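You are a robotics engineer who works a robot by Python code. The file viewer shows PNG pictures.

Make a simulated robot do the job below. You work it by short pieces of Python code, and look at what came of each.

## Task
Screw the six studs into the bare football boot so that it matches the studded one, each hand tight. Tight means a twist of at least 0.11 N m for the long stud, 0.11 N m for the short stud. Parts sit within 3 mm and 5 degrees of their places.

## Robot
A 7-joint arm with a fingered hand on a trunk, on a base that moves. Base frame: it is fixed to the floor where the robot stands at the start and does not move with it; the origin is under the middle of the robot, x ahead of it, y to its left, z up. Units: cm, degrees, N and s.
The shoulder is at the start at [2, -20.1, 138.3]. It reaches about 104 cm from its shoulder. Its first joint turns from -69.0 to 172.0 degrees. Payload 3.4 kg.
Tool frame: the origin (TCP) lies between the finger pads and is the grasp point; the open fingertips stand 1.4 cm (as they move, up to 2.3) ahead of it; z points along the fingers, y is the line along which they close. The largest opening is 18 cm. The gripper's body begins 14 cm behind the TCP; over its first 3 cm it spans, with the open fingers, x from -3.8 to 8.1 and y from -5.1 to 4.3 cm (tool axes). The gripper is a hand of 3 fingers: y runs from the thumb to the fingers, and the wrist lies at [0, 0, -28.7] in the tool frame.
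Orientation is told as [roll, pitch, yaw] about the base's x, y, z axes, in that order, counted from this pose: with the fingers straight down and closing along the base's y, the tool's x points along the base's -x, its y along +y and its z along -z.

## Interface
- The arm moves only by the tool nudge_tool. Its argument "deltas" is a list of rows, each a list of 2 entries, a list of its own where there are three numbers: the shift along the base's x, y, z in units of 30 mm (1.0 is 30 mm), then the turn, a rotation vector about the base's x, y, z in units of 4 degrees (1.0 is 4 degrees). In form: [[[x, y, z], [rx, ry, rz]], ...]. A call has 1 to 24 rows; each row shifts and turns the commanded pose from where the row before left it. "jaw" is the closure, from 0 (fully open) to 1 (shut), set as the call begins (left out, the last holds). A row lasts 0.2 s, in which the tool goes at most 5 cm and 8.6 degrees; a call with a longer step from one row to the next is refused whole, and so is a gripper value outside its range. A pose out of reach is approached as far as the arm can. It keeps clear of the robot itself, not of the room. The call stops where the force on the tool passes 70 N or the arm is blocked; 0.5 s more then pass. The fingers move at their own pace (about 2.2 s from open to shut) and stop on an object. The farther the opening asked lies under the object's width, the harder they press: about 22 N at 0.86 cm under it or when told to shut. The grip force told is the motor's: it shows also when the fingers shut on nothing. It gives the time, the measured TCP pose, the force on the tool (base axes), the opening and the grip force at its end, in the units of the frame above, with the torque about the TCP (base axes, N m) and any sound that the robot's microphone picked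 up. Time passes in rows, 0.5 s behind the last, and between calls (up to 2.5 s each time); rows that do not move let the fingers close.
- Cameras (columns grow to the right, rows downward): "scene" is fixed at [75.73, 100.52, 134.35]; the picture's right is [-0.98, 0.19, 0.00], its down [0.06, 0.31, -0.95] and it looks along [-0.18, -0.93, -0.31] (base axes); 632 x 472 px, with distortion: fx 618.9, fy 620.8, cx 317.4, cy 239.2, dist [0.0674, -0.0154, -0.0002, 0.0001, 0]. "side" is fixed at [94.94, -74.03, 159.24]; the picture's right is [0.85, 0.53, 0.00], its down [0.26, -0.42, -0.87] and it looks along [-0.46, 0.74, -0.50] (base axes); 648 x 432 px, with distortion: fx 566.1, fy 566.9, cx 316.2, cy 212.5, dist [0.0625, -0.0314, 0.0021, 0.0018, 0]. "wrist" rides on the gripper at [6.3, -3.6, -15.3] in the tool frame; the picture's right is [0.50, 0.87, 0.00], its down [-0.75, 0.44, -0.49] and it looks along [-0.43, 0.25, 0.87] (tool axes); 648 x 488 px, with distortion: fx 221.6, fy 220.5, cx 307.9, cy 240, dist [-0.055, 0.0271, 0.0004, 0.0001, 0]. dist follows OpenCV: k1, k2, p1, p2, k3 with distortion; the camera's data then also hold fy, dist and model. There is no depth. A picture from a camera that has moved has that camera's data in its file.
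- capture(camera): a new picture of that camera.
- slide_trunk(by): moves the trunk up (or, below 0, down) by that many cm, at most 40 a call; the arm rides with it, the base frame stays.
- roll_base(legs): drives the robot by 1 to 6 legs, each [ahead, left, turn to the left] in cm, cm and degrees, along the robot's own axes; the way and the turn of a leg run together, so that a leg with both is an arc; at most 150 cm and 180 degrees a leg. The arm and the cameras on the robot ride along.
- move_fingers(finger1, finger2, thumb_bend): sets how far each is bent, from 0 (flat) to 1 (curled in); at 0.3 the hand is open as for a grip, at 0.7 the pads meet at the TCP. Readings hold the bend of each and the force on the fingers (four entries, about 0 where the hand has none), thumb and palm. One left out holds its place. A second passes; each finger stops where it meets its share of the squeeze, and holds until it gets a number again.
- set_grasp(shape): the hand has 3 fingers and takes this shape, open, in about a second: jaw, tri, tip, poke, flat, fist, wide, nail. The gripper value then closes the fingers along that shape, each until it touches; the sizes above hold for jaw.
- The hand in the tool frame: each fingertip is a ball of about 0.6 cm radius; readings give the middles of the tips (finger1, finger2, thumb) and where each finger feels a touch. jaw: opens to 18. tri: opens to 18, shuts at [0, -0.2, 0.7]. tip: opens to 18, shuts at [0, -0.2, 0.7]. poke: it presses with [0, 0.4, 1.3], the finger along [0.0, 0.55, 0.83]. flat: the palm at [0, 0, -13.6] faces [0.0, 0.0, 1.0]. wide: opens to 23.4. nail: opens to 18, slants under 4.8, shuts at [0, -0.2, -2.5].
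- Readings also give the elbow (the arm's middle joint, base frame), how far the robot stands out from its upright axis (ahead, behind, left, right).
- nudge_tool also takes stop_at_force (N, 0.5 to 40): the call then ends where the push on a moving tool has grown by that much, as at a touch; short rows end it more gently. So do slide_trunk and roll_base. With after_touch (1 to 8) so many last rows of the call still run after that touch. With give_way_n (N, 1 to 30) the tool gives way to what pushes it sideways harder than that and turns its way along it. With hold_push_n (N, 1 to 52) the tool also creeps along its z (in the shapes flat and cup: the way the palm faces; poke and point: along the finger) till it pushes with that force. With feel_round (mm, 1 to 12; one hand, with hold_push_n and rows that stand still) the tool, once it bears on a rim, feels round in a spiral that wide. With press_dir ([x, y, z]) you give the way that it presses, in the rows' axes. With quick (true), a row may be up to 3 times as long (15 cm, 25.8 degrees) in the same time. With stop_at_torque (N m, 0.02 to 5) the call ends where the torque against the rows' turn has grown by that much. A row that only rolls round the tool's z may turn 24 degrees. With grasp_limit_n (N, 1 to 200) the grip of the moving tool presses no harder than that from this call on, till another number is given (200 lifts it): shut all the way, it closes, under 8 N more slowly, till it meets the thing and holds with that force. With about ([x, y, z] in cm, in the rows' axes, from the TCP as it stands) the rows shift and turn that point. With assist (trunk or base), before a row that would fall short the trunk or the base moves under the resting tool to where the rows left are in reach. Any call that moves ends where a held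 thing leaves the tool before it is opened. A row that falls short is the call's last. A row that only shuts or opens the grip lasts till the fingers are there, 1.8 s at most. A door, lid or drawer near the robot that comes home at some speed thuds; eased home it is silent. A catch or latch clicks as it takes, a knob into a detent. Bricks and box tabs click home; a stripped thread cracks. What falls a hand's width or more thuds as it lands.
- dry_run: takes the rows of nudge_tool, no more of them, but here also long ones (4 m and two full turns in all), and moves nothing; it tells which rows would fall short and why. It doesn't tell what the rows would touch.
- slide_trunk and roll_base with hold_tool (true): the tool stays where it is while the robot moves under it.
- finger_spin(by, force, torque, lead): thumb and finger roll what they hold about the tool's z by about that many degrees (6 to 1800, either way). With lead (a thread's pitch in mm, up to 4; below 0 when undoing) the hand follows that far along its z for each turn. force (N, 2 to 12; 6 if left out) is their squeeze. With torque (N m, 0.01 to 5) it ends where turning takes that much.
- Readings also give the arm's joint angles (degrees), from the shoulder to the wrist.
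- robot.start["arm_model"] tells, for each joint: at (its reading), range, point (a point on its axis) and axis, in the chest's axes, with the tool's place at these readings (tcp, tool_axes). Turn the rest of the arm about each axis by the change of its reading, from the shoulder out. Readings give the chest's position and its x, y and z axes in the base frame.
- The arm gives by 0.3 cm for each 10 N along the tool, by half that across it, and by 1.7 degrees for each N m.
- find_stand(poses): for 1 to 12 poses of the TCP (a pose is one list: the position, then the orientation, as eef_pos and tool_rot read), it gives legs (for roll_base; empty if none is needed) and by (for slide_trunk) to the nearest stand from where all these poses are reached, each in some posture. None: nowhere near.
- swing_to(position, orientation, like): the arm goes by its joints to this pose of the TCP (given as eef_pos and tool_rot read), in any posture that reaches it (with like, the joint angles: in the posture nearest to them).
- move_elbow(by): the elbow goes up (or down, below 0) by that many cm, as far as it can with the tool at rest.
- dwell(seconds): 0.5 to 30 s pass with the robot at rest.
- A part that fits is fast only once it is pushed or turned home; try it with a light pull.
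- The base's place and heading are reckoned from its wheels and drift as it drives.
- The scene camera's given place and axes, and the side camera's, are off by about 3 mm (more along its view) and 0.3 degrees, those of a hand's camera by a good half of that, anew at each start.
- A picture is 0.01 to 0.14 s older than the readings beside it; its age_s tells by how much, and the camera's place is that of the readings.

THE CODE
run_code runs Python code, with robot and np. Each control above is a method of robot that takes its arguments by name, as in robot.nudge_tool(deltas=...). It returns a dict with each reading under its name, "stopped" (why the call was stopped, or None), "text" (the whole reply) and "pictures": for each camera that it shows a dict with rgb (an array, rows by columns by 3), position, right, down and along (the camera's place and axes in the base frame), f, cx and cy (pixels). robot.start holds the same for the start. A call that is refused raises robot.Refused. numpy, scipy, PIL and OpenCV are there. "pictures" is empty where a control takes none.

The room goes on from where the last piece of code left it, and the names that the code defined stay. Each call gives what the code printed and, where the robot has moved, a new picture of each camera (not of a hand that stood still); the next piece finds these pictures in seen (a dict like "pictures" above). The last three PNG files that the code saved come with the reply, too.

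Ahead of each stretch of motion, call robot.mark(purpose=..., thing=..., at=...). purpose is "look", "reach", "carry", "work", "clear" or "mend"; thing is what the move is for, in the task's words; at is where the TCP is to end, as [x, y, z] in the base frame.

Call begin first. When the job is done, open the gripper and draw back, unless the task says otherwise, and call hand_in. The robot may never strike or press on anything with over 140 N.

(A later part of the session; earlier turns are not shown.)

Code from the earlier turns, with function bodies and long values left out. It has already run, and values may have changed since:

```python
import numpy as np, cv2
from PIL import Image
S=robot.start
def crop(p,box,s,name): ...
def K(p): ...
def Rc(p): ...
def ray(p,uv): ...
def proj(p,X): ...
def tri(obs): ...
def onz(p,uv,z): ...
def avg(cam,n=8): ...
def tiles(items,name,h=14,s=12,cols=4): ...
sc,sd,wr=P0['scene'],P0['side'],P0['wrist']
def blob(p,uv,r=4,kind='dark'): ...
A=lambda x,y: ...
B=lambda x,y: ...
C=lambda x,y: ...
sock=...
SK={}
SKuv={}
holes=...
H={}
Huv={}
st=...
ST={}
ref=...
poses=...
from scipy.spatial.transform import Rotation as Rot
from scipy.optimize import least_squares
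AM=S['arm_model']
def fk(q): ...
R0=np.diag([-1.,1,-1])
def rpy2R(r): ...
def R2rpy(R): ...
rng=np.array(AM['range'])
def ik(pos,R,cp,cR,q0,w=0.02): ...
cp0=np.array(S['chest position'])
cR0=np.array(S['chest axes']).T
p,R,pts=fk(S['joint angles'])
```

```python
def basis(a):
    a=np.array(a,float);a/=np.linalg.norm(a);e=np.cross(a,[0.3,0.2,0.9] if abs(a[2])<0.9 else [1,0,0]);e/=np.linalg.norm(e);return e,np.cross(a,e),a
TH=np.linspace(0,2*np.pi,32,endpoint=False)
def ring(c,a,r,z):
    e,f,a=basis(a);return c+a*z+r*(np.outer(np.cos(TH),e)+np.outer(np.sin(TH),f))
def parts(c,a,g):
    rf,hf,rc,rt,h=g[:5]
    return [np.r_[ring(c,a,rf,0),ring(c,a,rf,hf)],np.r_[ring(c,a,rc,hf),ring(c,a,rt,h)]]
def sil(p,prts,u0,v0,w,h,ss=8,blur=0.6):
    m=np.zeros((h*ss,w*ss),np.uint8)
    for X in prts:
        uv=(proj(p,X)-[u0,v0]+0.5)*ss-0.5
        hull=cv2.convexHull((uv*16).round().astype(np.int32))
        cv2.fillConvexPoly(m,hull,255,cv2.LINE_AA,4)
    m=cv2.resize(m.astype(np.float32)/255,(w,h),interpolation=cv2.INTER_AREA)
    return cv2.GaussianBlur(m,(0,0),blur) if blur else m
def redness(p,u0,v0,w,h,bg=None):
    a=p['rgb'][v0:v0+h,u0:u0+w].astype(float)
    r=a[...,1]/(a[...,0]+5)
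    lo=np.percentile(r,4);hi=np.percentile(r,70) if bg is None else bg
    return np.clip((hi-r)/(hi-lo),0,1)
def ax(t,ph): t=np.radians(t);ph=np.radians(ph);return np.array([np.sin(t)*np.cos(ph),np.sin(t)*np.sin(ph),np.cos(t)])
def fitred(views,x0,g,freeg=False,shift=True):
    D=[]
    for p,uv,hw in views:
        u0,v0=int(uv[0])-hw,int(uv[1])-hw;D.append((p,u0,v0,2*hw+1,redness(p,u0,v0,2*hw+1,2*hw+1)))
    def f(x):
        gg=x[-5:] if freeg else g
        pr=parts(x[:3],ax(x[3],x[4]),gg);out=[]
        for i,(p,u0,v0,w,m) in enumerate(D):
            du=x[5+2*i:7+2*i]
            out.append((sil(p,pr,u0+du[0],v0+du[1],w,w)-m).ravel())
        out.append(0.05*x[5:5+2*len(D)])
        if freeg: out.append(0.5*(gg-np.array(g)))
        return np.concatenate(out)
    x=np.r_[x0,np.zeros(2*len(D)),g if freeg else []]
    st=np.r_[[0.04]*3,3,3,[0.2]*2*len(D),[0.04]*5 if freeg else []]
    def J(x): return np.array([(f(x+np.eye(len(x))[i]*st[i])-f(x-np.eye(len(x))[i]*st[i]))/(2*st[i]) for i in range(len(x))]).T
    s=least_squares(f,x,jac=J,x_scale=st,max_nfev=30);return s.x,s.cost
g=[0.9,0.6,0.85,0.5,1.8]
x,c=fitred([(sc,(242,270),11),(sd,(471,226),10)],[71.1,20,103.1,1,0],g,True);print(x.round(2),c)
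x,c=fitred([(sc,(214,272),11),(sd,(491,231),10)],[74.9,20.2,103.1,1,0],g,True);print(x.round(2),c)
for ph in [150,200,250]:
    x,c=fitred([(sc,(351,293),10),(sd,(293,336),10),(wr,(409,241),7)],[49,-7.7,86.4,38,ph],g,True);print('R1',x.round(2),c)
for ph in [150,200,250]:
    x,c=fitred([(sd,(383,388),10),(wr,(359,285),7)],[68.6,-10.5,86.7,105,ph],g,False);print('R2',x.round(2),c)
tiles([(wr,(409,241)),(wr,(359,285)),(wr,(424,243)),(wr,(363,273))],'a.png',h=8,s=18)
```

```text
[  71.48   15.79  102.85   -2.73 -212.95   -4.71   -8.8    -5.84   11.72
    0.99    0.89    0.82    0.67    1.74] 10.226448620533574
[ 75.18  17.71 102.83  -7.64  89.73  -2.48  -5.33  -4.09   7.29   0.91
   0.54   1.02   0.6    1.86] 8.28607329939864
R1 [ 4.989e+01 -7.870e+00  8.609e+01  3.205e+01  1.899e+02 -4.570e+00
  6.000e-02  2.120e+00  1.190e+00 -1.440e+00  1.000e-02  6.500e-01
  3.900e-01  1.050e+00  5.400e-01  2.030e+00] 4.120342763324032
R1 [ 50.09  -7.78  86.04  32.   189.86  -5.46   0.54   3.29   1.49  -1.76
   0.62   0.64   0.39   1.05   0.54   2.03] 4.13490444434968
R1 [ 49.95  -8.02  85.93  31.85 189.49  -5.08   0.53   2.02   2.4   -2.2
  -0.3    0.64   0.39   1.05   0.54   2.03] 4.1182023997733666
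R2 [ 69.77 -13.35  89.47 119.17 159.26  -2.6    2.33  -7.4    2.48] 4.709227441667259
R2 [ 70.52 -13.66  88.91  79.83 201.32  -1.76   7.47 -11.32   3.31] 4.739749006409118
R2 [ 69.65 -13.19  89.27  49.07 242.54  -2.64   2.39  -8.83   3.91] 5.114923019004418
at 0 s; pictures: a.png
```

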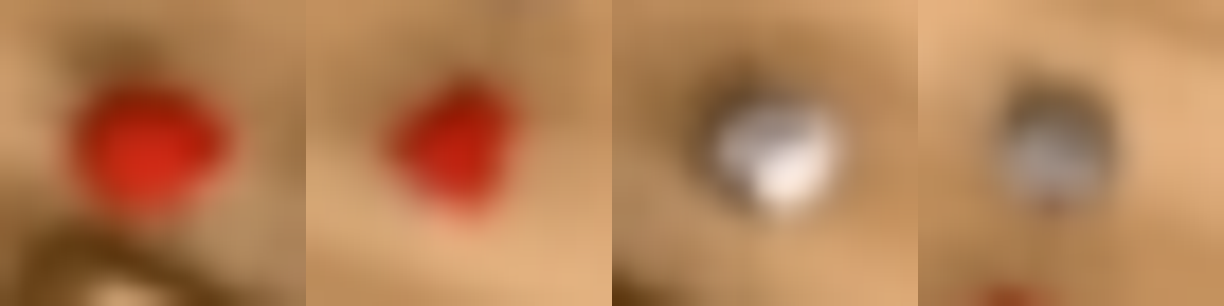

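```python
def Rz(a): return Rot.from_euler('z',a,degrees=True).as_matrix()
def tiltR(t,ph,yaw):
    # hand's back leans by t toward azimuth ph
    k=np.array([-np.sin(np.radians(ph)),np.cos(np.radians(ph)),0])
    return Rot.from_rotvec(k*np.radians(t)).as_matrix()@Rz(yaw)@R0
need=[('heelF',[78.1,47,104],0,0),('heelN+',[77.9,43.3,109],0,0),('toeN',[61.6,43.3,104],0,0),('G1',[47.1,-3.6,87.4],0,0),('G4',[63.9,-12.1,87.4],0,0),('G2',[55,12,87.4],0,0),('R1t',[48.7,-7.8,87.4],33,190),('R2t',[68.3,-10.3,87.3],54,160),('brd',[58.3,-4,89],54,180)]
q0=np.array(S['joint angles'])
def evalstand(x,y,h,dz=0,yaw=0,verbose=False):
    cR=Rz(h)@cR0;cp=np.array([x,y,dz])+Rz(h)@cp0;worst=1e9
    for n,p,t,ph in need:
        q,e=ik(p,tiltR(t,ph,yaw),cp,cR,q0)
        m=np.minimum(q-rng[:,0],rng[:,1]-q)[:6]
        if verbose: print('  ',n,q.round(0),round(e,2))
        worst=min(worst,m.min() if e<0.3 else -e)
    return worst
for x,y,h in [(9,38,15),(5,36,30),(4,34,45),(5,30,60),(5,24,60),(7,25,75),(12,20,90)]:
    c=np.array([[26,22],[26,-22],[-26,22],[-26,-22]])@Rz(h)[:2,:2].T+[x,y]
    gap=min(43.9-(cc[1]+20.2)*0.064-cc[0] for cc in c)
    print((x,y,h),'gap',round(gap,1),round(evalstand(x,y,h,0,h,True),1))
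```

```text
heelF [-66. 147.  46.  80. -62.  61. 123.] 12.46
   heelN+ [-66. 147.  50.  76. -62.  67. 121.] 8.28
   toeN [-66. 147.  49.  97. -71.  60. 142.] 3.65
   G1 [-29. 110. -31. 106. -83.  28. 101.] 0.0
   G4 [-63. 111.   4.  71. -49.  40.  65.] 0.0
   G2 [-61. 135.   1. 105. -73.  22. 121.] 0.0
   R1t [  71.  112. -122.  110. -129.    9.  117.] 0.01
   R2t [-19.  80. -39. 100. -26. -46.   7.] 0.0
   brd [-41.  97. -39. 109. -56. -51.  54.] 0.0
(9, 38, 15) gap 1.3 -12.5
   heelF [-66. 147.  32.  67. -49.  60. 102.] 4.68
   heelN+ [-66. 147.  34.  60. -49.  67.  99.] 0.57
   toeN [-55. 147.  25.  95. -56.  49. 121.] 0.0
   G1 [-13. 113. -63. 107. -66.  14.  76.] 0.0
   G4 [-19. 100. -42.  72. -47.  39.  49.] 0.0
   G2 [-45. 110.  -7. 105. -87.  35. 111.] 0.0
   R1t [  80.  129. -133.  109. -118.    8.   88.] 0.0
   R2t [-64. 105. -25. 101. -25. -58.  37.] 0.0
   brd [-43. 101. -53. 109. -51. -66.  55.] 0.0
(5, 36, 30) gap 2.2 -4.7
   heelF [-61. 141.  14.  65. -37.  57.  83.] 0.0
   heelN+ [-52. 137.  11.  70. -40.  60.  83.] 0.0
   toeN [-43. 137.   6. 102. -55.  44. 108.] 0.0
   G1 [ -43.  121.  -60.  109. -105.  -16.  121.] 0.0
   G4 [ 15. 107. -97.  80. -18.  27.  14.] 0.0
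   G2 [-25. 114. -45. 109. -78.  17.  95.] 0.0
   R1t [  78.  144. -139.  108. -114.    1.   69.] 0.0
   R2t [ 118.  147. -130.  103. -164.   36.   86.] 3.47
   brd [-55.  99. -59. 110. -46. -81.  53.] 0.0
(4, 34, 45) gap 2.3 -3.5
   heelF [-48. 124.   5.  73. -48.  56.  77.] 0.0
   heelN+ [-34. 120.  -1.  78. -53.  62.  77.] 0.0
   toeN [-26. 123.  -7. 107. -67.  49. 104.] 0.0
   G1 [-38. 112. -81. 112. -86. -30.  89.] 0.0
   G4 [ -60.  110.  -63.   80. -119.  -40.  137.] 0.0
   G2 [-32. 120. -57. 115. -93.  -3. 109.] 0.01
   R1t [  72.  147. -138.  114. -164.    7.  117.] 6.31
   R2t [  97.  147. -127.  106. -164.   38.   95.] 8.57
   brd [  86.  147. -128.  114. -164.   24.  110.] 14.55
(5, 30, 60) gap 2.9 -14.5
   heelF [-56. 131.  10.  67. -41.  57.  76.] 0.0
   heelN+ [-44. 127.   5.  72. -46.  61.  77.] 0.0
   toeN [-38. 130.   2. 102. -59.  47. 104.] 0.0
   G1 [-36. 115. -77. 119. -75. -25.  79.] 0.0
   G4 [ -58.  116.  -60.   88. -118.  -34.  138.] 0.0
   G2 [ -18.  114.  -54.  117. -101.   15.  115.] 0.0
   R1t [  74.  147. -136.  123. -164.   19.  117.] 6.0
   R2t [ -34.  101.  -41.  116. -164.   70.  172.] 10.17
   brd [  89.  147. -126.  124. -164.   36.  109.] 14.12
(5, 24, 60) gap 3.3 -14.1
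   heelF [-17. 110. -19.  80. -61.  60.  71.] 0.0
   heelN+ [ -2. 117. -35.  85. -56.  60.  68.] 0.0
   toeN [ -6. 123. -35. 113. -66.  44.  94.] 0.0
   G1 [  52.  133. -147.  116. -110.    4.   75.] 0.0
   G4 [ -64.  100.  -74.   84. -101.  -49.  110.] 0.0
   G2 [  21.  116. -102.  121. -123.   13.  119.] 0.0
   R1t [  68.  147. -142.  116. -164.   14.  116.] 15.02
   R2t [ -12.   94.  -77.  115. -164.   74.  172.] 12.96
   brd [   6.   99.  -79.  140. -164.   92.  172.] 23.86
(7, 25, 75) gap 4.8 -23.9
   heelF [  7. 120. -58.  92. -50.  47.  57.] 0.0
   heelN+ [ 17. 127. -65.  97. -50.  51.  55.] 0.0
   toeN [  6. 130. -56. 121. -64.  35.  84.] 0.0
   G1 [  49.  138. -147.  133. -164.   14.  126.] 5.64
   G4 [-66.  86. -81.  91. -87. -57.  84.] 0.0
   G2 [  61.  135. -136.  128. -128.   26.   98.] 0.0
   R1t [ -29.   81.  -54.  144. -164.   93.  172.] 27.3
   R2t [  49.   95. -147.  124. -164.   80.  172.] 13.11
   brd [ -18.   79.  -64.  138. -164.  112.  172.] 22.29
(12, 20, 90) gap 5.7 -27.3
at 0 s; pictures: none, as the robot has not moved
```

```python
cur_p=np.array(S['eef_pos']);cur_R=rpy2R(S['tool_rot'])
def rows_long(p0,Rr0,wps):
    rows=[]
    for p,R in wps:
        p=np.array(p,float)
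        rows.append([((p-p0)/3).tolist(),(Rot.from_matrix(R@Rr0.T).as_rotvec(degrees=True)/4).tolist()]);p0,Rr0=p,R
    return rows
def dry_at(stand,wps):
    x,y,h,dz=stand;T=Rz(-h)
    w=[(T@(np.array(p)-[x,y,dz]),T@R) for p,R in wps]
    r=robot.dry_run(deltas=rows_long(cur_p,cur_R,w));return r
for stand in [(5,36,30,0),(4,34,45,0),(5,30,60,0),(5,36,30,-10)]:
    yaw=30
    V=tiltR(0,0,yaw)
    w=[([55,12,100],V),([55,12,87.4],V),([55,20,110],V),([61.6,43.3,110],V),([61.6,43.3,104],V),([78.1,47,110],V),([78.1,47,104],V),([55,20,110],V),([47,-3.6,87.4],V),([48.7,-7.8,87.4],tiltR(33,190,yaw)),([63.9,-12,87.4],V),([68.3,-10.3,87.3],tiltR(54,160,yaw))]
    r=dry_at(stand,w);print(stand,r['text'],'\n')
```

```text
(5, 36, 30, 0) would fall short: row 11, 12 (row 11: joint 1, 7 at its end (1 is at the shoulder); short by 2.7 cm and 6.0 degrees; another posture of the arm reaches the last pose; with assist the robot looks for a place from which the rows are in reach)
fingertips at the last pose, as now bent (base frame): [[26.4, -70.0, 79.4], [40.2, -66.7, 88.0], [30.3, -79.2, 92.6]] 

(4, 34, 45, 0) would fall short: row 11 (row 11: joint 1, 7 at its end (1 is at the shoulder); short by 1.0 cm and 2.0 degrees; another posture of the arm reaches the last pose; with assist the robot looks for a place from which the rows are in reach)
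fingertips at the last pose, as now bent (base frame): [[9.4, -73.7, 79.4], [23.6, -74.0, 88.0], [10.9, -83.6, 92.6]] 

(5, 30, 60, 0) every row is in reach
fingertips at the last pose, as now bent (base frame): [[-7.0, -70.6, 79.4], [6.6, -74.7, 88.0], [-8.2, -80.6, 92.6]] 

(5, 36, 30, -10) every row is in reach
fingertips at the last pose, as now bent (base frame): [[26.4, -70.0, 89.4], [40.2, -66.7, 98.0], [30.3, -79.2, 102.6]]
at 0 s; pictures: scene, wrist, side
```

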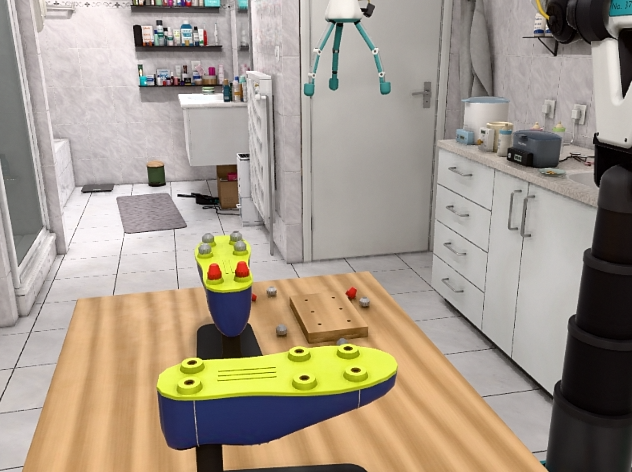

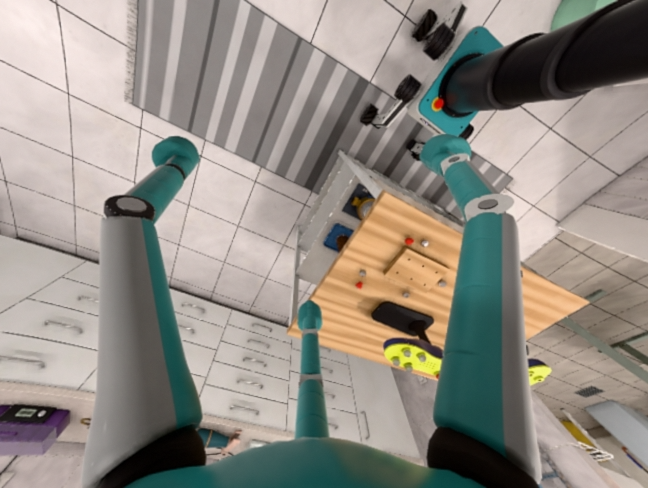

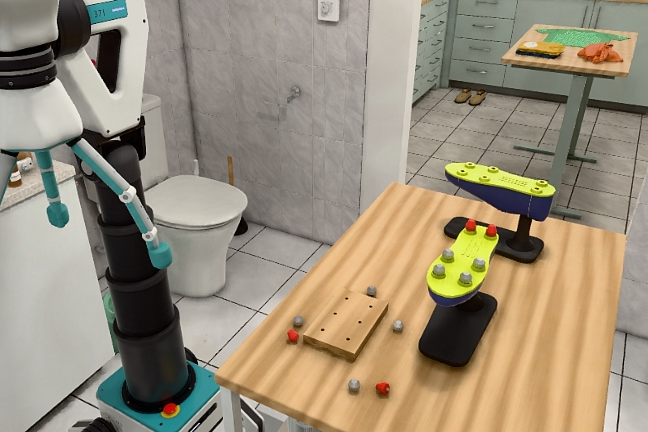

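```python
import time
sh=np.array(AM['point'][1])
def swivel(q):
    _,_,pts=fk(q);e=pts[3]-sh;w=pts[5]-sh;n=w/np.linalg.norm(w)
    u=np.array([0,0,1.])-n*n[2];u/=np.linalg.norm(u);v=np.cross(n,u)
    return np.degrees(np.arctan2(e@v,e@u))   # 0 elbow up, 90 outward (right)
print(swivel(q0))
def ik_sw(pos,R,cp,cR,qi,sw):
    pl=cR.T@(np.array(pos)-cp);Rl=cR.T@R
    def f(q):
        p,Rr,_=fk(q)
        return np.r_[p-pl,Rot.from_matrix(Rr@Rl.T).as_rotvec()*57,0.3*(swivel(q)-sw)]
    s=least_squares(f,qi,method='lm');return s.x,np.linalg.norm(s.fun)
t=time.time()
for stand in [(5,36,30,0),(5,36,30,-10),(4,34,45,-8)]:
    x,y,h,dz=stand;cR=Rz(h)@cR0;cp=np.array([x,y,dz])+Rz(h)@cp0;print(stand)
    for n,p,tt,ph in need:
        out=[];q=q0.copy()
        for sw in [45,65,85,105]:
            q,e=ik_sw(p,tiltR(tt,ph,30),cp,cR,q,sw)
            out.append(str(((q+180)%360-180).round().astype(int).tolist()).replace(' ',''))
        print('  ',n,*out)
print(time.time()-t)
```

```text
51.38006364531622
(5, 36, 30, 0)
   heelF [-72,155,29,53,-40,63,96] [-81,148,55,51,-64,73,102] [-92,145,84,49,-87,83,105] [-104,147,114,50,-109,94,103]
   heelN+ [-64,150,27,60,-41,65,96] [-74,143,53,57,-64,75,102] [-87,140,83,56,-85,87,105] [-101,141,114,56,-107,99,104]
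   toeN [-56,146,26,95,-57,50,122] [-70,135,51,93,-76,66,130] [-91,129,83,93,-91,82,132] [-115,131,117,93,-106,99,129]
   G1 [50,109,-102,106,-91,39,87] [90,116,-126,107,-102,56,84] [113,128,-132,107,-111,73,78] [130,140,-131,108,-122,88,70]
   G4 [1,97,-55,71,-57,44,53] [109,99,-143,69,-80,58,59] [138,110,-151,69,-99,71,59] [152,121,-145,70,-116,84,55]
   G2 [-44,107,-5,105,-90,38,111] [-79,90,44,105,-101,56,109] [-31,74,8,106,-111,72,104] [-25,58,17,107,-121,88,96]
   R1t [81,129,-133,109,-117,8,87] [96,141,-135,108,-104,20,60] [110,153,-131,108,-107,36,50] [124,164,-124,108,-112,52,41]
   R2t [103,101,-151,107,173,50,160] [119,116,-153,106,178,45,138] [128,131,-148,105,-176,41,114] [138,145,-141,103,-168,39,89]
   brd [93,120,-143,123,154,36,170] [106,135,-142,119,175,25,138] [117,149,-138,113,-151,19,90] [128,162,-135,109,-127,24,51]
(5, 36, 30, -10)
   heelF [-63,155,28,54,-38,71,96] [-72,148,53,51,-61,80,102] [-83,145,82,50,-83,91,105] [-95,146,112,50,-106,102,104]
   heelN+ [-56,152,25,58,-38,74,94] [-65,144,51,55,-60,83,101] [-78,141,80,54,-81,94,104] [-91,142,111,54,-103,106,104]
   toeN [-44,146,25,96,-50,58,118] [-58,135,49,94,-68,73,127] [-79,129,81,93,-83,89,131] [-103,131,115,93,-98,106,131]
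   G1 [37,121,-85,114,-80,42,81] [71,121,-101,114,-92,61,82] [100,127,-113,114,-102,79,80] [123,135,-118,115,-112,96,74]
   G4 [11,108,-61,79,-55,50,54] [61,103,-90,77,-76,64,60] [112,107,-122,77,-94,78,62] [142,116,-131,77,-111,92,59]
   G2 [-15,115,-27,113,-79,42,105] [17,100,-45,113,-91,61,108] [121,101,-136,113,-101,79,105] [151,116,-151,114,-112,96,100]
   R1t [63,136,-119,117,-85,6,60] [83,144,-120,117,-95,25,60] [101,153,-118,118,-101,43,55] [117,161,-113,118,-107,60,49]
   R2t [56,107,-99,117,-175,49,156] [95,116,-124,116,-169,47,132] [116,129,-130,115,-163,47,109] [131,141,-130,114,-158,49,86]
   brd [70,125,-116,133,167,34,166] [91,136,-122,128,-167,26,129] [107,148,-125,123,-140,26,89] [122,160,-124,121,-127,35,62]
(4, 34, 45, -8)
   heelF [-54,139,18,64,-42,66,100] [-65,130,45,62,-64,77,107] [-82,125,80,61,-84,89,110] [-102,126,117,61,-105,101,109]
   heelN+ [-45,137,12,68,-42,69,98] [-55,127,39,66,-62,80,106] [-74,121,75,64,-82,92,109] [-97,122,115,65,-102,105,109]
   toeN [-33,135,8,102,-54,55,122] [-44,120,32,101,-71,71,131] [-75,111,74,100,-85,88,135] [-117,114,128,100,-98,105,135]
   G1 [57,134,-110,115,-85,41,80] [79,140,-113,115,-95,60,80] [99,147,-112,115,-104,78,76] [117,154,-109,116,-114,95,70]
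   G4 [52,117,-105,80,-57,47,53] [80,121,-111,79,-78,62,59] [104,126,-113,79,-96,77,60] [124,132,-111,80,-112,91,57]
   G2 [26,115,-73,116,-85,41,108] [69,114,-101,116,-96,60,108] [105,121,-120,116,-105,78,104] [128,131,-127,117,-115,95,97]
   R1t [71,153,-138,118,-51,0,18] [86,163,-126,115,-90,23,49] [101,173,-117,115,-98,41,46] [117,180,-106,116,-105,59,41]
   R2t [77,125,-123,118,179,48,156] [96,136,-125,116,-173,44,132] [111,148,-124,115,-165,43,106] [124,159,-119,113,-157,45,82]
   brd [79,144,-128,132,162,31,166] [93,157,-125,126,-166,21,123] [107,168,-123,120,-132,21,75] [120,179,-116,119,-119,32,49]
5.5489044189453125
at 0 s; pictures: none, as the robot has not moved
```

```python
for n,uv in {'cab foot':(102,368),'cab foot2':(40,416),'cab corner':(116,354),'green foot':(117,352)}.items(): print(n,onz(sd,uv,0).round(1))
for z in [20,30]:
    print('green top',z,onz(sd,(108,293),z).round(1),onz(sd,(108,312),z).round(1),onz(wr,(552,24),z).round(1),onz(wr,(570,3),z).round(1))
for uv in [(433,285),(548,385),(490,333)]: print('cab scene',onz(sc,uv,0).round(1))
crop(wr,(480,0,648,200),5,'a.png')
crop(sd,(40,240,200,420),5,'b.png')
```

```text
cab foot [-58.4  19.1   0. ]
cab foot2 [-58.5  -6.9   0. ]
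cab corner [-59.7  26.9   0. ]
green foot [-60.2  27.9   0. ]
green top 20 [-69.5  35.8  20. ] [-60.3  27.9  20. ] [-37.9  21.6  20. ] [-43.2  21.3  20. ]
green top 30 [-57.7  27.9  30. ] [-49.1  20.6  30. ] [-31.6  15.8  30. ] [-36.4  15.6  30. ]
cab scene [ -49.7 -208.9    0. ]
cab scene [ -57.  -100.4    0. ]
cab scene [ -54.7 -147.3    0. ]
at 0 s; pictures: a.png, b.png
```

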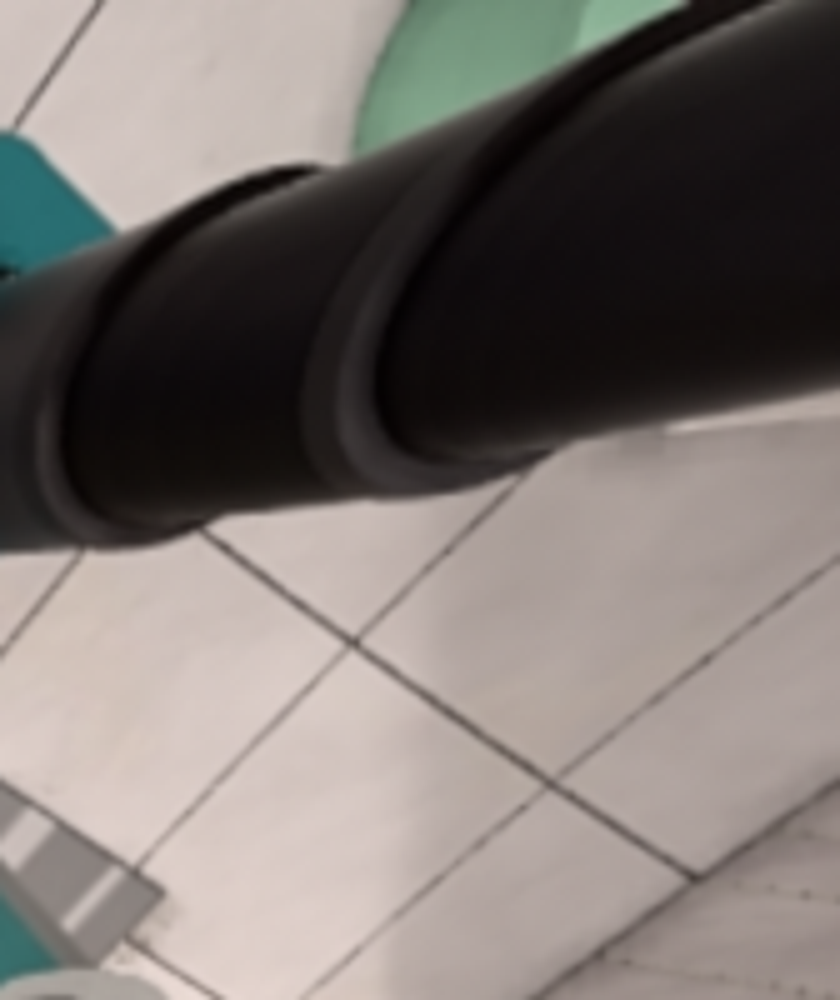

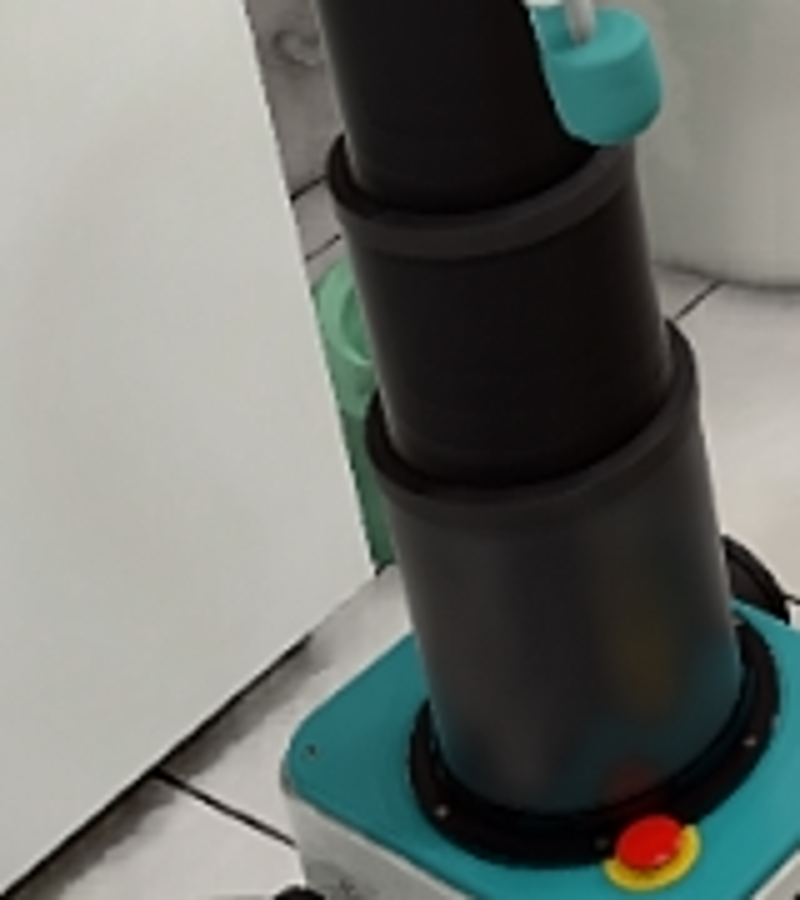

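```python
def show(r,keys=('stopped','clock','eef_pos','tool_rot','wrist_force','wrist_torque','opening','gripper_force','finger forces','fingertips','joint angles')):
    print(' | '.join(f"{k}: {r.get(k)}" for k in keys))
robot.mark(purpose="reach",thing="short stud",at=[64,31,116])
r=robot.roll_base(legs=[[0,0,45],[24.0,19.8,0]]);print(r['text'])
r=robot.slide_trunk(by=-7);print(r['text'])
```

```text
clock: 4.8
eef_pos: [64.22, 31.27, 123.16]
tool_rot: [0.2, -0.2, 45.0]
wrist_force: [0.0, 0.6, -0.1]
wrist_torque: [-0.01, -0.02, -0.01]
opening: 17.95
gripper_force: 0.1
shape: jaw
bend: [0.3, 0.3, 0.3]
finger forces: [0.0, 0.1, 0.0, 0.0, 0.0, 0.0]
fingertips: [[8.28, 4.79, 0.66], [-8.39, 4.8, 0.61], [0.03, -9.58, 0.68]]
joint angles: [-16.2, 130.8, 0.3, 96.4, -50.8, 70.5, 95.0]
elbow: [46.52, 4.46, 161.52]
trunk travel left (down, up): [-48.9, 5.4]
robot x, y, heading: [3.1, 30.73, 44.5]
stands out: [53.0, 28.8, 26.7, 58.0]
chest position: [2.48, 29.04, 138.44]
chest axes: [[0.7114, 0.7027, 0.0115], [-0.7028, 0.7114, 0.0054], [-0.0044, -0.0119, 0.9999]]
clock: 6.2
eef_pos: [64.24, 31.52, 116.1]
tool_rot: [0.3, -0.2, 44.9]
wrist_force: [-0.3, 0.0, 0.4]
wrist_torque: [-0.01, -0.02, 0.0]
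opening: 17.95
gripper_force: 0.1
shape: jaw
bend: [0.3, 0.3, 0.3]
finger forces: [0.1, 0.0, 0.0, 0.1, 0.1, 0.1]
fingertips: [[8.28, 4.79, 0.66], [-8.39, 4.8, 0.61], [0.03, -9.58, 0.68]]
joint angles: [-14.5, 135.8, -5.6, 97.7, -45.0, 66.0, 91.2]
elbow: [45.21, 6.13, 156.89]
trunk travel left (down, up): [-41.9, 12.4]
robot x, y, heading: [3.14, 30.7, 44.5]
stands out: [53.1, 28.8, 26.7, 56.6]
chest position: [2.76, 29.27, 131.41]
chest axes: [[0.7114, 0.7028, 0.003], [-0.7028, 0.7114, 0.0054], [0.0017, -0.0059, 1.0]]
at 6 s; pictures: scene, wrist, side
```

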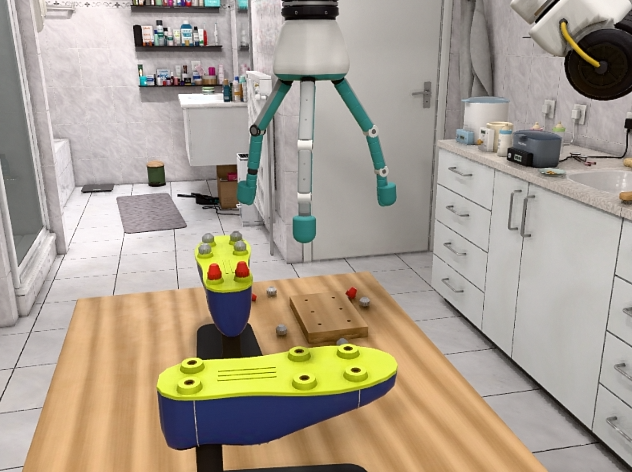

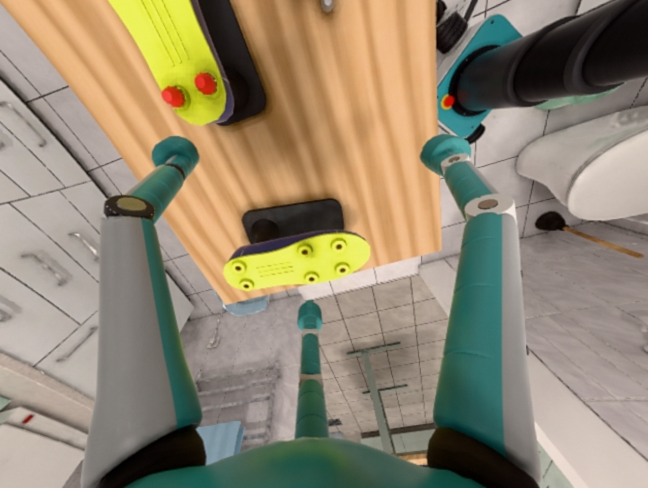

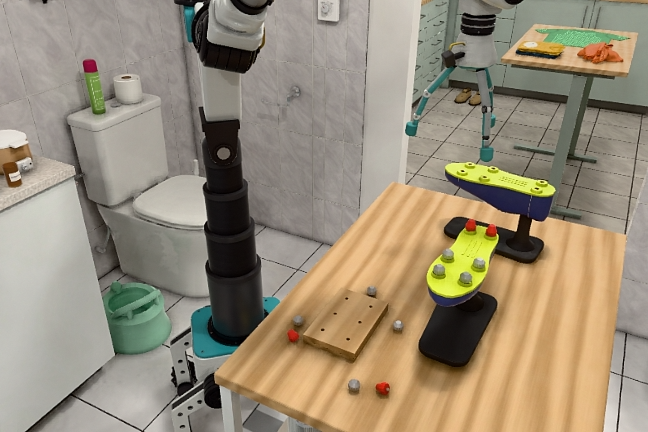

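```python
def avg(cam,n=6):
    ps=[robot.capture(camera=cam)['pictures'][cam] for i in range(n)]
    p=dict(ps[-1]); p['rgb']=np.mean([q['rgb'].astype(float) for q in ps],0).round().astype(np.uint8); return p
P1={c:avg(c) for c in ['scene','side','wrist']};r1=r
w=P1['wrist']
from PIL import ImageDraw
def view(p,box,s,name,pts=(),circ=(),lines=()):
    box=[int(b) for b in box]
    im=Image.fromarray(p['rgb']).crop(box);im=im.resize((im.width*s,im.height*s),Image.BICUBIC);d=ImageDraw.Draw(im)
    T=lambda uv:((uv[0]-box[0]+.5)*s,(uv[1]-box[1]+.5)*s)
    for X in pts:
        x,y=T(proj(p,X)[0]);d.line([x-5,y,x+5,y],fill=(255,0,255));d.line([x,y-5,x,y+5],fill=(255,0,255))
    for X,rad in circ:
        x,y=T(proj(p,X)[0]);rr=rad*p['f']/((np.array(X)-p['position'])@p['along'])*s;d.ellipse([x-rr,y-rr,x+rr,y+rr],outline=(255,255,0))
    for L in lines:
        q=[T(u) for u in proj(p,L)];d.line(q+q[:1],fill=(0,255,255))
    if name: im.save(name)
    return im
def tipsW(r): return np.array(r['eef_pos'])+np.array(r['fingertips'])@rpy2R(r['tool_rot']).T
view(w,(210,210,390,310),7,'a.png',pts=list(SK.values()))
view(P1['scene'],(225,150,410,255),7,'b.png',circ=[(t,0.6) for t in tipsW(r)])
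view(P1['side'],(395,95,510,175),10,'c.png',circ=[(t,0.6) for t in tipsW(r)])
for k in SK: print(k,proj(w,SK[k]).round(1))
```

```text
toeN [[344.6 251.4]]
toeF [[347.5 273.8]]
midN [[311.  256.6]]
midF [[317.3 283.7]]
heelN [[245.4 272.9]]
heelF [[253.  289.6]]
at 6 s; pictures: a.png, b.png, c.png
```

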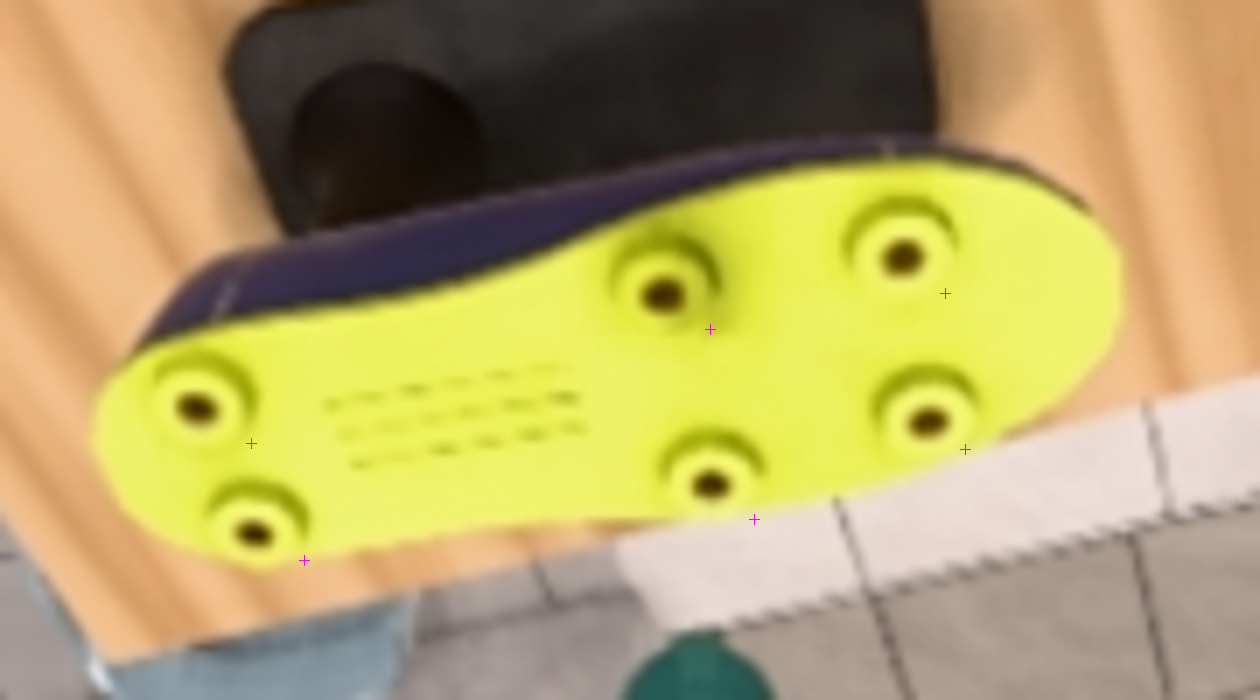

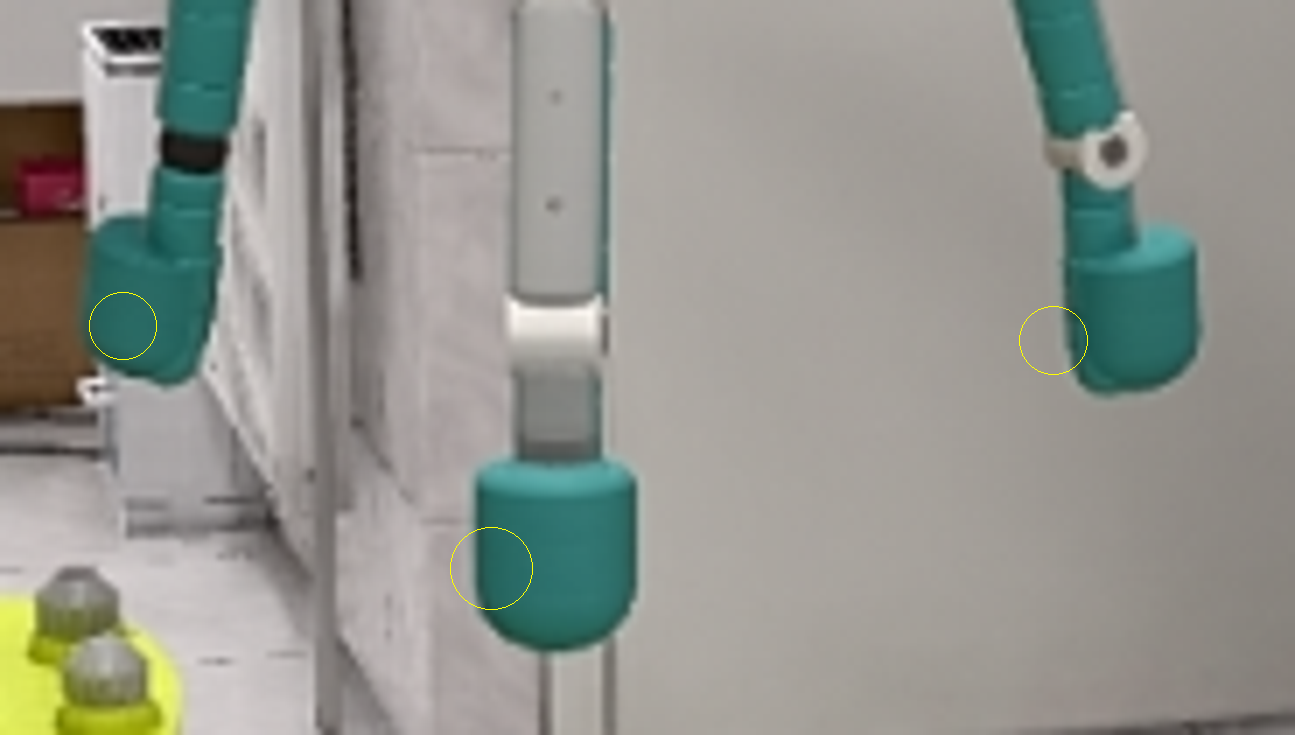

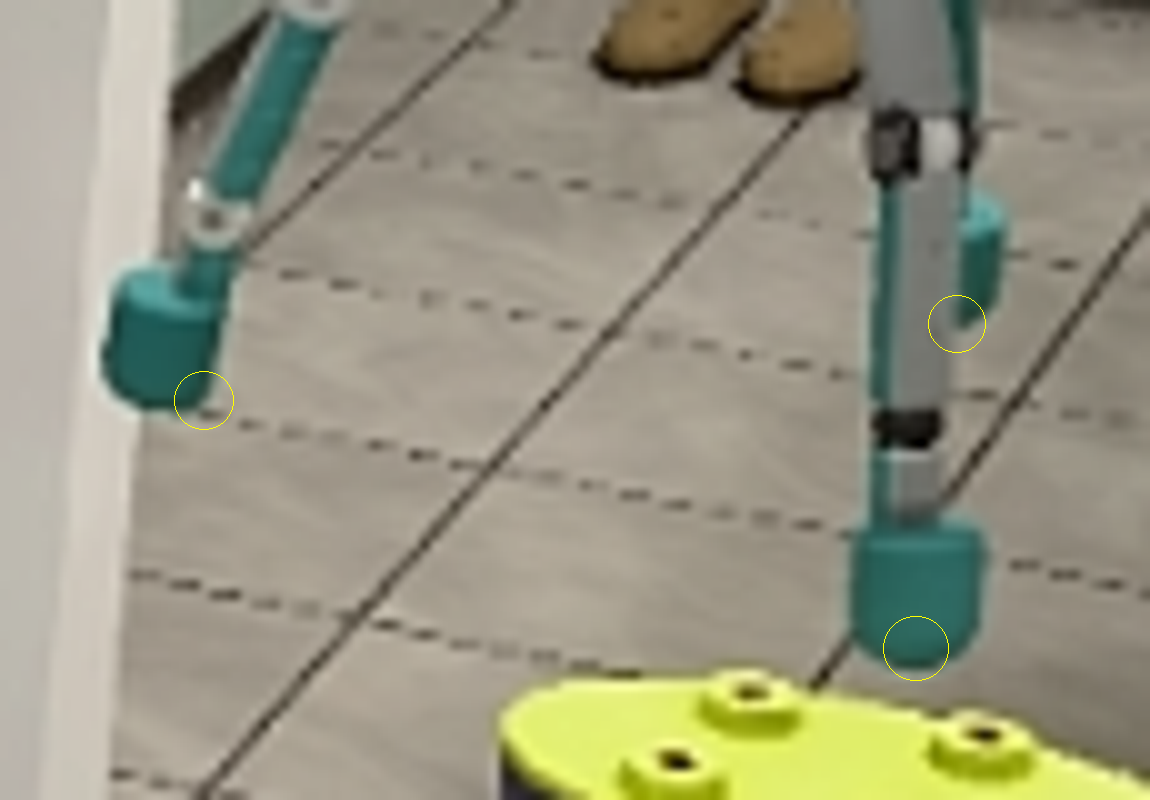

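```python
def V(box0,s): return lambda x,y:(box0[0]+x/s-.5,box0[1]+y/s-.5)
T=V((210,210),7)
wuv={'toeN':T(902,257),'toeF':T(928,421),'midN':T(662,295),'midF':T(711,484),'heelN':T(197,408),'heelF':T(254,533)}
wuv={k:blob(w,v,3) for k,v in wuv.items()}
def fitoff(obs,free=(0,1,2,3)):
    def f(x):
        y=np.zeros(4);y[list(free)]=x
        return np.concatenate([proj(p,Rz(y[3])@(X-[65,30,100])+[65,30,100]+y[:3])[0]-uv for p,X,uv in obs])
    s=least_squares(f,np.zeros(len(free)));return s.x.round(2),s.fun.round(2)
obs=[(w,SK[k],wuv[k]) for k in SK]
print(fitoff(obs));print(fitoff(obs,(0,1,3)))
view(w,(140,55,240,125),10,'a.png')
for k in SK: print(k,onz(w,wuv[k],103.07).round(2),(onz(w,wuv[k],103.07)-SK[k]).round(2))
print(w['position'],r['eef_pos'])
```

```text
(array([ 0.65, -1.26,  0.18, -0.21]), array([ 0.12, -0.04, -0.26, -0.4 ,  0.01, -0.2 ,  0.09,  0.8 ,  0.11,
        0.25, -0.09, -0.39]))
(array([ 0.67, -1.14, -0.27]), array([-0.11,  0.08, -0.52, -0.42, -0.  , -0.14, -0.  ,  0.69,  0.47,
        0.15,  0.19, -0.57]))
toeN [ 62.34  42.24 103.07] [ 0.71 -1.11 -0.04]
toeF [ 62.63  46.76 103.07] [ 0.69 -1.05  0.03]
midN [ 67.55  41.83 103.07] [ 0.73 -1.13  0.01]
midF [ 67.9   47.24 103.07] [ 0.73 -1.23 -0.08]
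heelN [ 78.66  42.04 103.07] [ 0.8  -1.24 -0.01]
heelF [ 78.89  45.89 103.07] [ 0.81 -1.11  0.03]
[ 62.36  24.23 131.36] [64.24, 31.52, 116.1]
at 6 s; pictures: a.png
```

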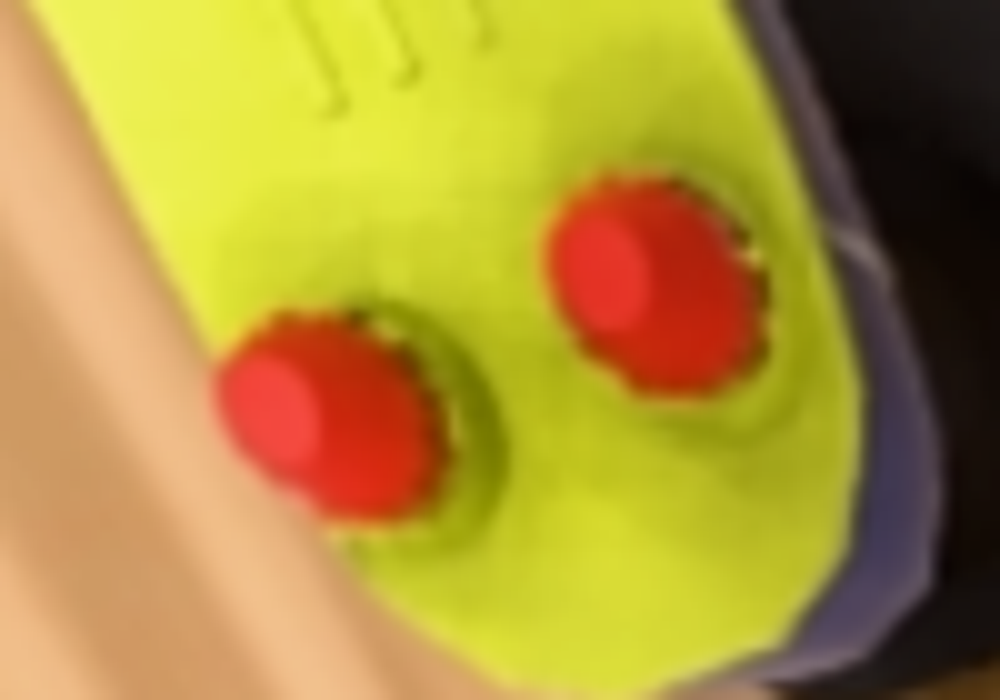

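```python
from scipy.interpolate import PchipInterpolator
from scipy.spatial.transform import Slerp
OFF=np.array([0.7,-1.15,0.05])
last=r
def pose(r=None):
    r=r or last;return np.array(r['eef_pos'],float),rpy2R(r['tool_rot'])
def path_rows(wps,vmax=4.2,wmax=7.5,start=None,ease=True,nmin=1):
    p0,Ra=start or pose()
    Ps=[p0]+[np.array(p,float) for p,_ in wps];Rs=[Ra]+[R for _,R in wps]
    seg=[max(np.linalg.norm(Ps[i+1]-Ps[i])/vmax,np.degrees(Rot.from_matrix(Rs[i+1]@Rs[i].T).magnitude())/wmax,1e-3) for i in range(len(wps))]
    s=np.r_[0,np.cumsum(seg)];fp=PchipInterpolator(s,np.array(Ps));fr=Slerp(s,Rot.from_matrix(np.array(Rs)))
    n=max(nmin,int(np.ceil(s[-1]+(1.5 if ease and s[-1]>1 else 0))))
    while True:
        v=np.ones(n)
        if ease and n>=3: v[0]=0.55;v[-1]=0.3;v[-2]=min(v[-2],0.7)
        u=np.r_[0,np.cumsum(v)]/v.sum()*s[-1];u[-1]=s[-1];u=np.clip(u,0,s[-1])
        X=fp(u);RR=fr(u)
        dp=np.diff(X,axis=0);dr=(RR[1:]*RR[:-1].inv()).as_rotvec(degrees=True)
        if np.linalg.norm(dp,axis=1).max()<=min(4.95,vmax*1.15) and np.linalg.norm(dr,axis=1).max()<=min(8.5,wmax*1.13): break
        n+=1
    return [[(a/3).tolist(),(b/4).tolist()] for a,b in zip(dp,dr)]
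Z=[[0,0,0],[0,0,0]]
def go(wps,vmax=4.2,wmax=7.5,tail=0,nmin=1,ease=True,quiet=False,**kw):
    global last
    rows=path_rows(wps,vmax,wmax,nmin=nmin,ease=ease)+[Z]*tail
    while rows:
        last=robot.nudge_tool(deltas=rows[:24],**kw);rows=rows[24:]
        if last['stopped']: break
    if not quiet: show(last)
    return last
def jw(o): return float(np.clip(1-o/17.95,0,1))
def Vy(yaw): return tiltR(0,0,yaw)
tgt=ST['G4']+OFF;tgt[2]=91.5
robot.mark(purpose="reach",thing="short stud",at=[tgt[0],tgt[1],87.4])
last=robot.set_grasp(shape='tip');show(last)
go([([61.5,8,109],Vy(45)),([63,-9,98],Vy(45)),(tgt,Vy(45))],jaw=jw(3.6));print(tgt)
```

```text
stopped: None | clock: 7.1 | eef_pos: [64.36, 31.37, 116.1] | tool_rot: [0.3, -0.2, 44.9] | wrist_force: [-0.5, 0.4, 0.0] | wrist_torque: [-0.01, 0.01, 0.02] | opening: 17.95 | gripper_force: 0.0 | finger forces: [0.0, 0.1, 0.0, 0.0, 0.0, 0.0] | fingertips: [[8.28, 4.79, 0.66], [-8.39, 4.8, 0.61], [0.03, -9.58, 0.68]] | joint angles: [-14.6, 135.8, -5.6, 97.7, -45.0, 66.0, 91.3]
stopped: None | clock: 11.6 | eef_pos: [64.59, -12.9, 91.38] | tool_rot: [0.1, 0.2, 45.5] | wrist_force: [-0.5, -0.5, 0.9] | wrist_torque: [0.0, -0.01, 0.0] | opening: 3.55 | gripper_force: 0.0 | finger forces: [0.0, 0.1, 0.0, 0.0, 0.1, 0.1] | fingertips: [[2.1, 1.12, 0.68], [-2.12, 1.21, 0.71], [0.02, -2.38, 0.75]] | joint angles: [39.7, 117.1, -91.3, 83.8, -56.5, 49.0, 43.0]
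[ 64.60183913 -13.28899854  91.5       ]
at 12 s; pictures: scene, wrist, side
```

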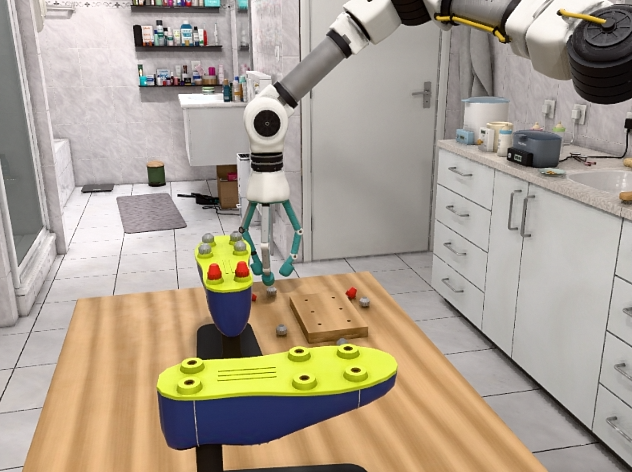

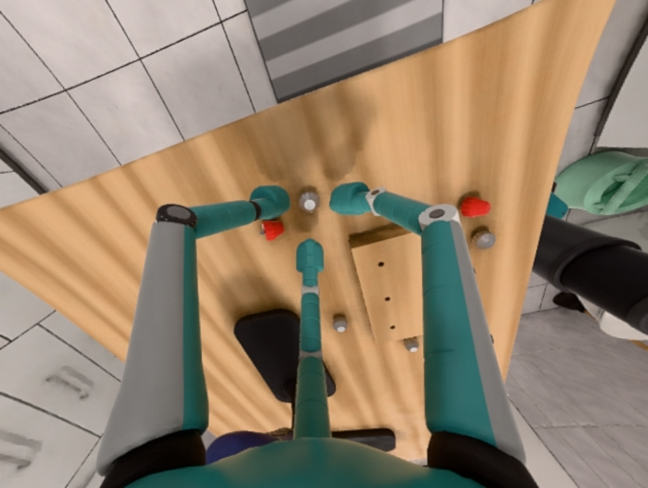

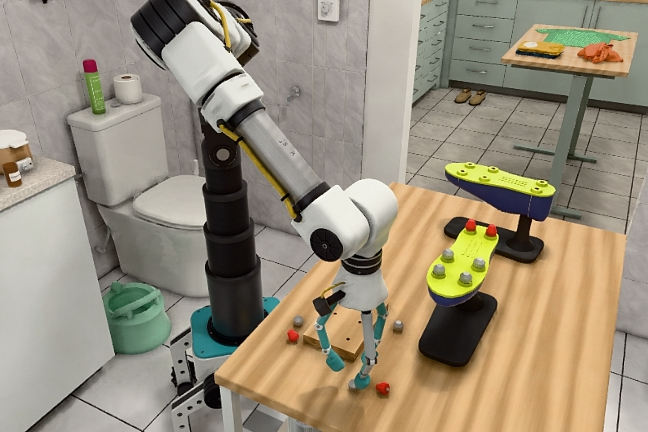

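```python
P2={c:avg(c) for c in ['scene','side','wrist']};w=P2['wrist'];last=robot.dwell(seconds=0.5) if False else last
rr=robot.capture(camera='wrist');show(rr);r2=rr
print(w['position'])
view(w,(235,160,385,300),8,'a.png',circ=[(t,0.6) for t in tipsW(rr)],pts=[ST['G4']+OFF])
view(w,(340,180,510,360),6,'b.png',pts=[H[k]+OFF for k in H]+[ST[k]+OFF for k in ST])
view(P2['side'],(300,270,420,410),8,'c.png',circ=[(t-OFF,0.6) for t in tipsW(rr)])
```

```text
stopped: None | clock: None | eef_pos: None | tool_rot: None | wrist_force: None | wrist_torque: None | opening: None | gripper_force: None | finger forces: None | fingertips: None | joint angles: None
[ 62.78 -20.04 106.78]
Traceback (most recent call last):
  File "code15", line 5, in <module>
    view(w,(235,160,385,300),8,'a.png',circ=[(t,0.6) for t in tipsW(rr)],pts=[ST['G4']+OFF])
                                                              ~~~~~^^^^
  File "code12", line 20, in tipsW
    def tipsW(r): return np.array(r['eef_pos'])+np.array(r['fingertips'])@rpy2R(r['tool_rot']).T
                                  ~^^^^^^^^^^^
KeyError: 'eef_pos'
at 12 s; pictures: none, as the robot has not moved
```

```python
rr=r2=last
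print(w['position'],last['pictures']['wrist']['position'])
view(w,(235,160,385,300),8,'a.png',circ=[(t,0.6) for t in tipsW(rr)],pts=[ST['G4']+OFF])
view(w,(340,180,510,360),6,'b.png',pts=[H[k]+OFF for k in H]+[ST[k]+OFF for k in ST])
view(P2['side'],(300,270,420,410),8,'c.png',circ=[(t-OFF,0.6) for t in tipsW(rr)])
```

```text
Traceback (most recent call last):
  File "code16", line 3, in <module>
    print(w['position'],last['pictures']['wrist']['position'])
                        ~~~~~~~~~~~~~~~~^^^^^^^^^
KeyError: 'wrist'
at 12 s; pictures: none, as the robot has not moved
```

```python
print(list(last['pictures']),seen['wrist']['position'] if 'wrist' in seen else None)
view(w,(235,160,385,300),8,'a.png',circ=[(t,0.6) for t in tipsW(rr)],pts=[ST['G4']+OFF])
view(w,(340,180,510,360),6,'b.png',pts=[H[k]+OFF for k in H]+[ST[k]+OFF for k in ST])
view(P2['side'],(300,270,420,410),8,'c.png',circ=[(t-OFF,0.6) for t in tipsW(rr)])
p_,R_=pose();print(p_+R_@np.array([6.3,-3.6,-15.3]),w['position'],R_.T@Rc(w).T)
```

```text
[] [ 62.78 -20.04 106.78]
[ 62.79846055 -19.89735987 106.69559144] [ 62.78 -20.04 106.78] [[ 4.97473446e-01 -7.55368274e-01 -4.26358370e-01]
 [ 8.67470292e-01  4.33169571e-01  2.44687278e-01]
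 [-1.49483466e-04 -4.91584452e-01  8.70845420e-01]]
at 12 s; pictures: a.png, b.png, c.png
```

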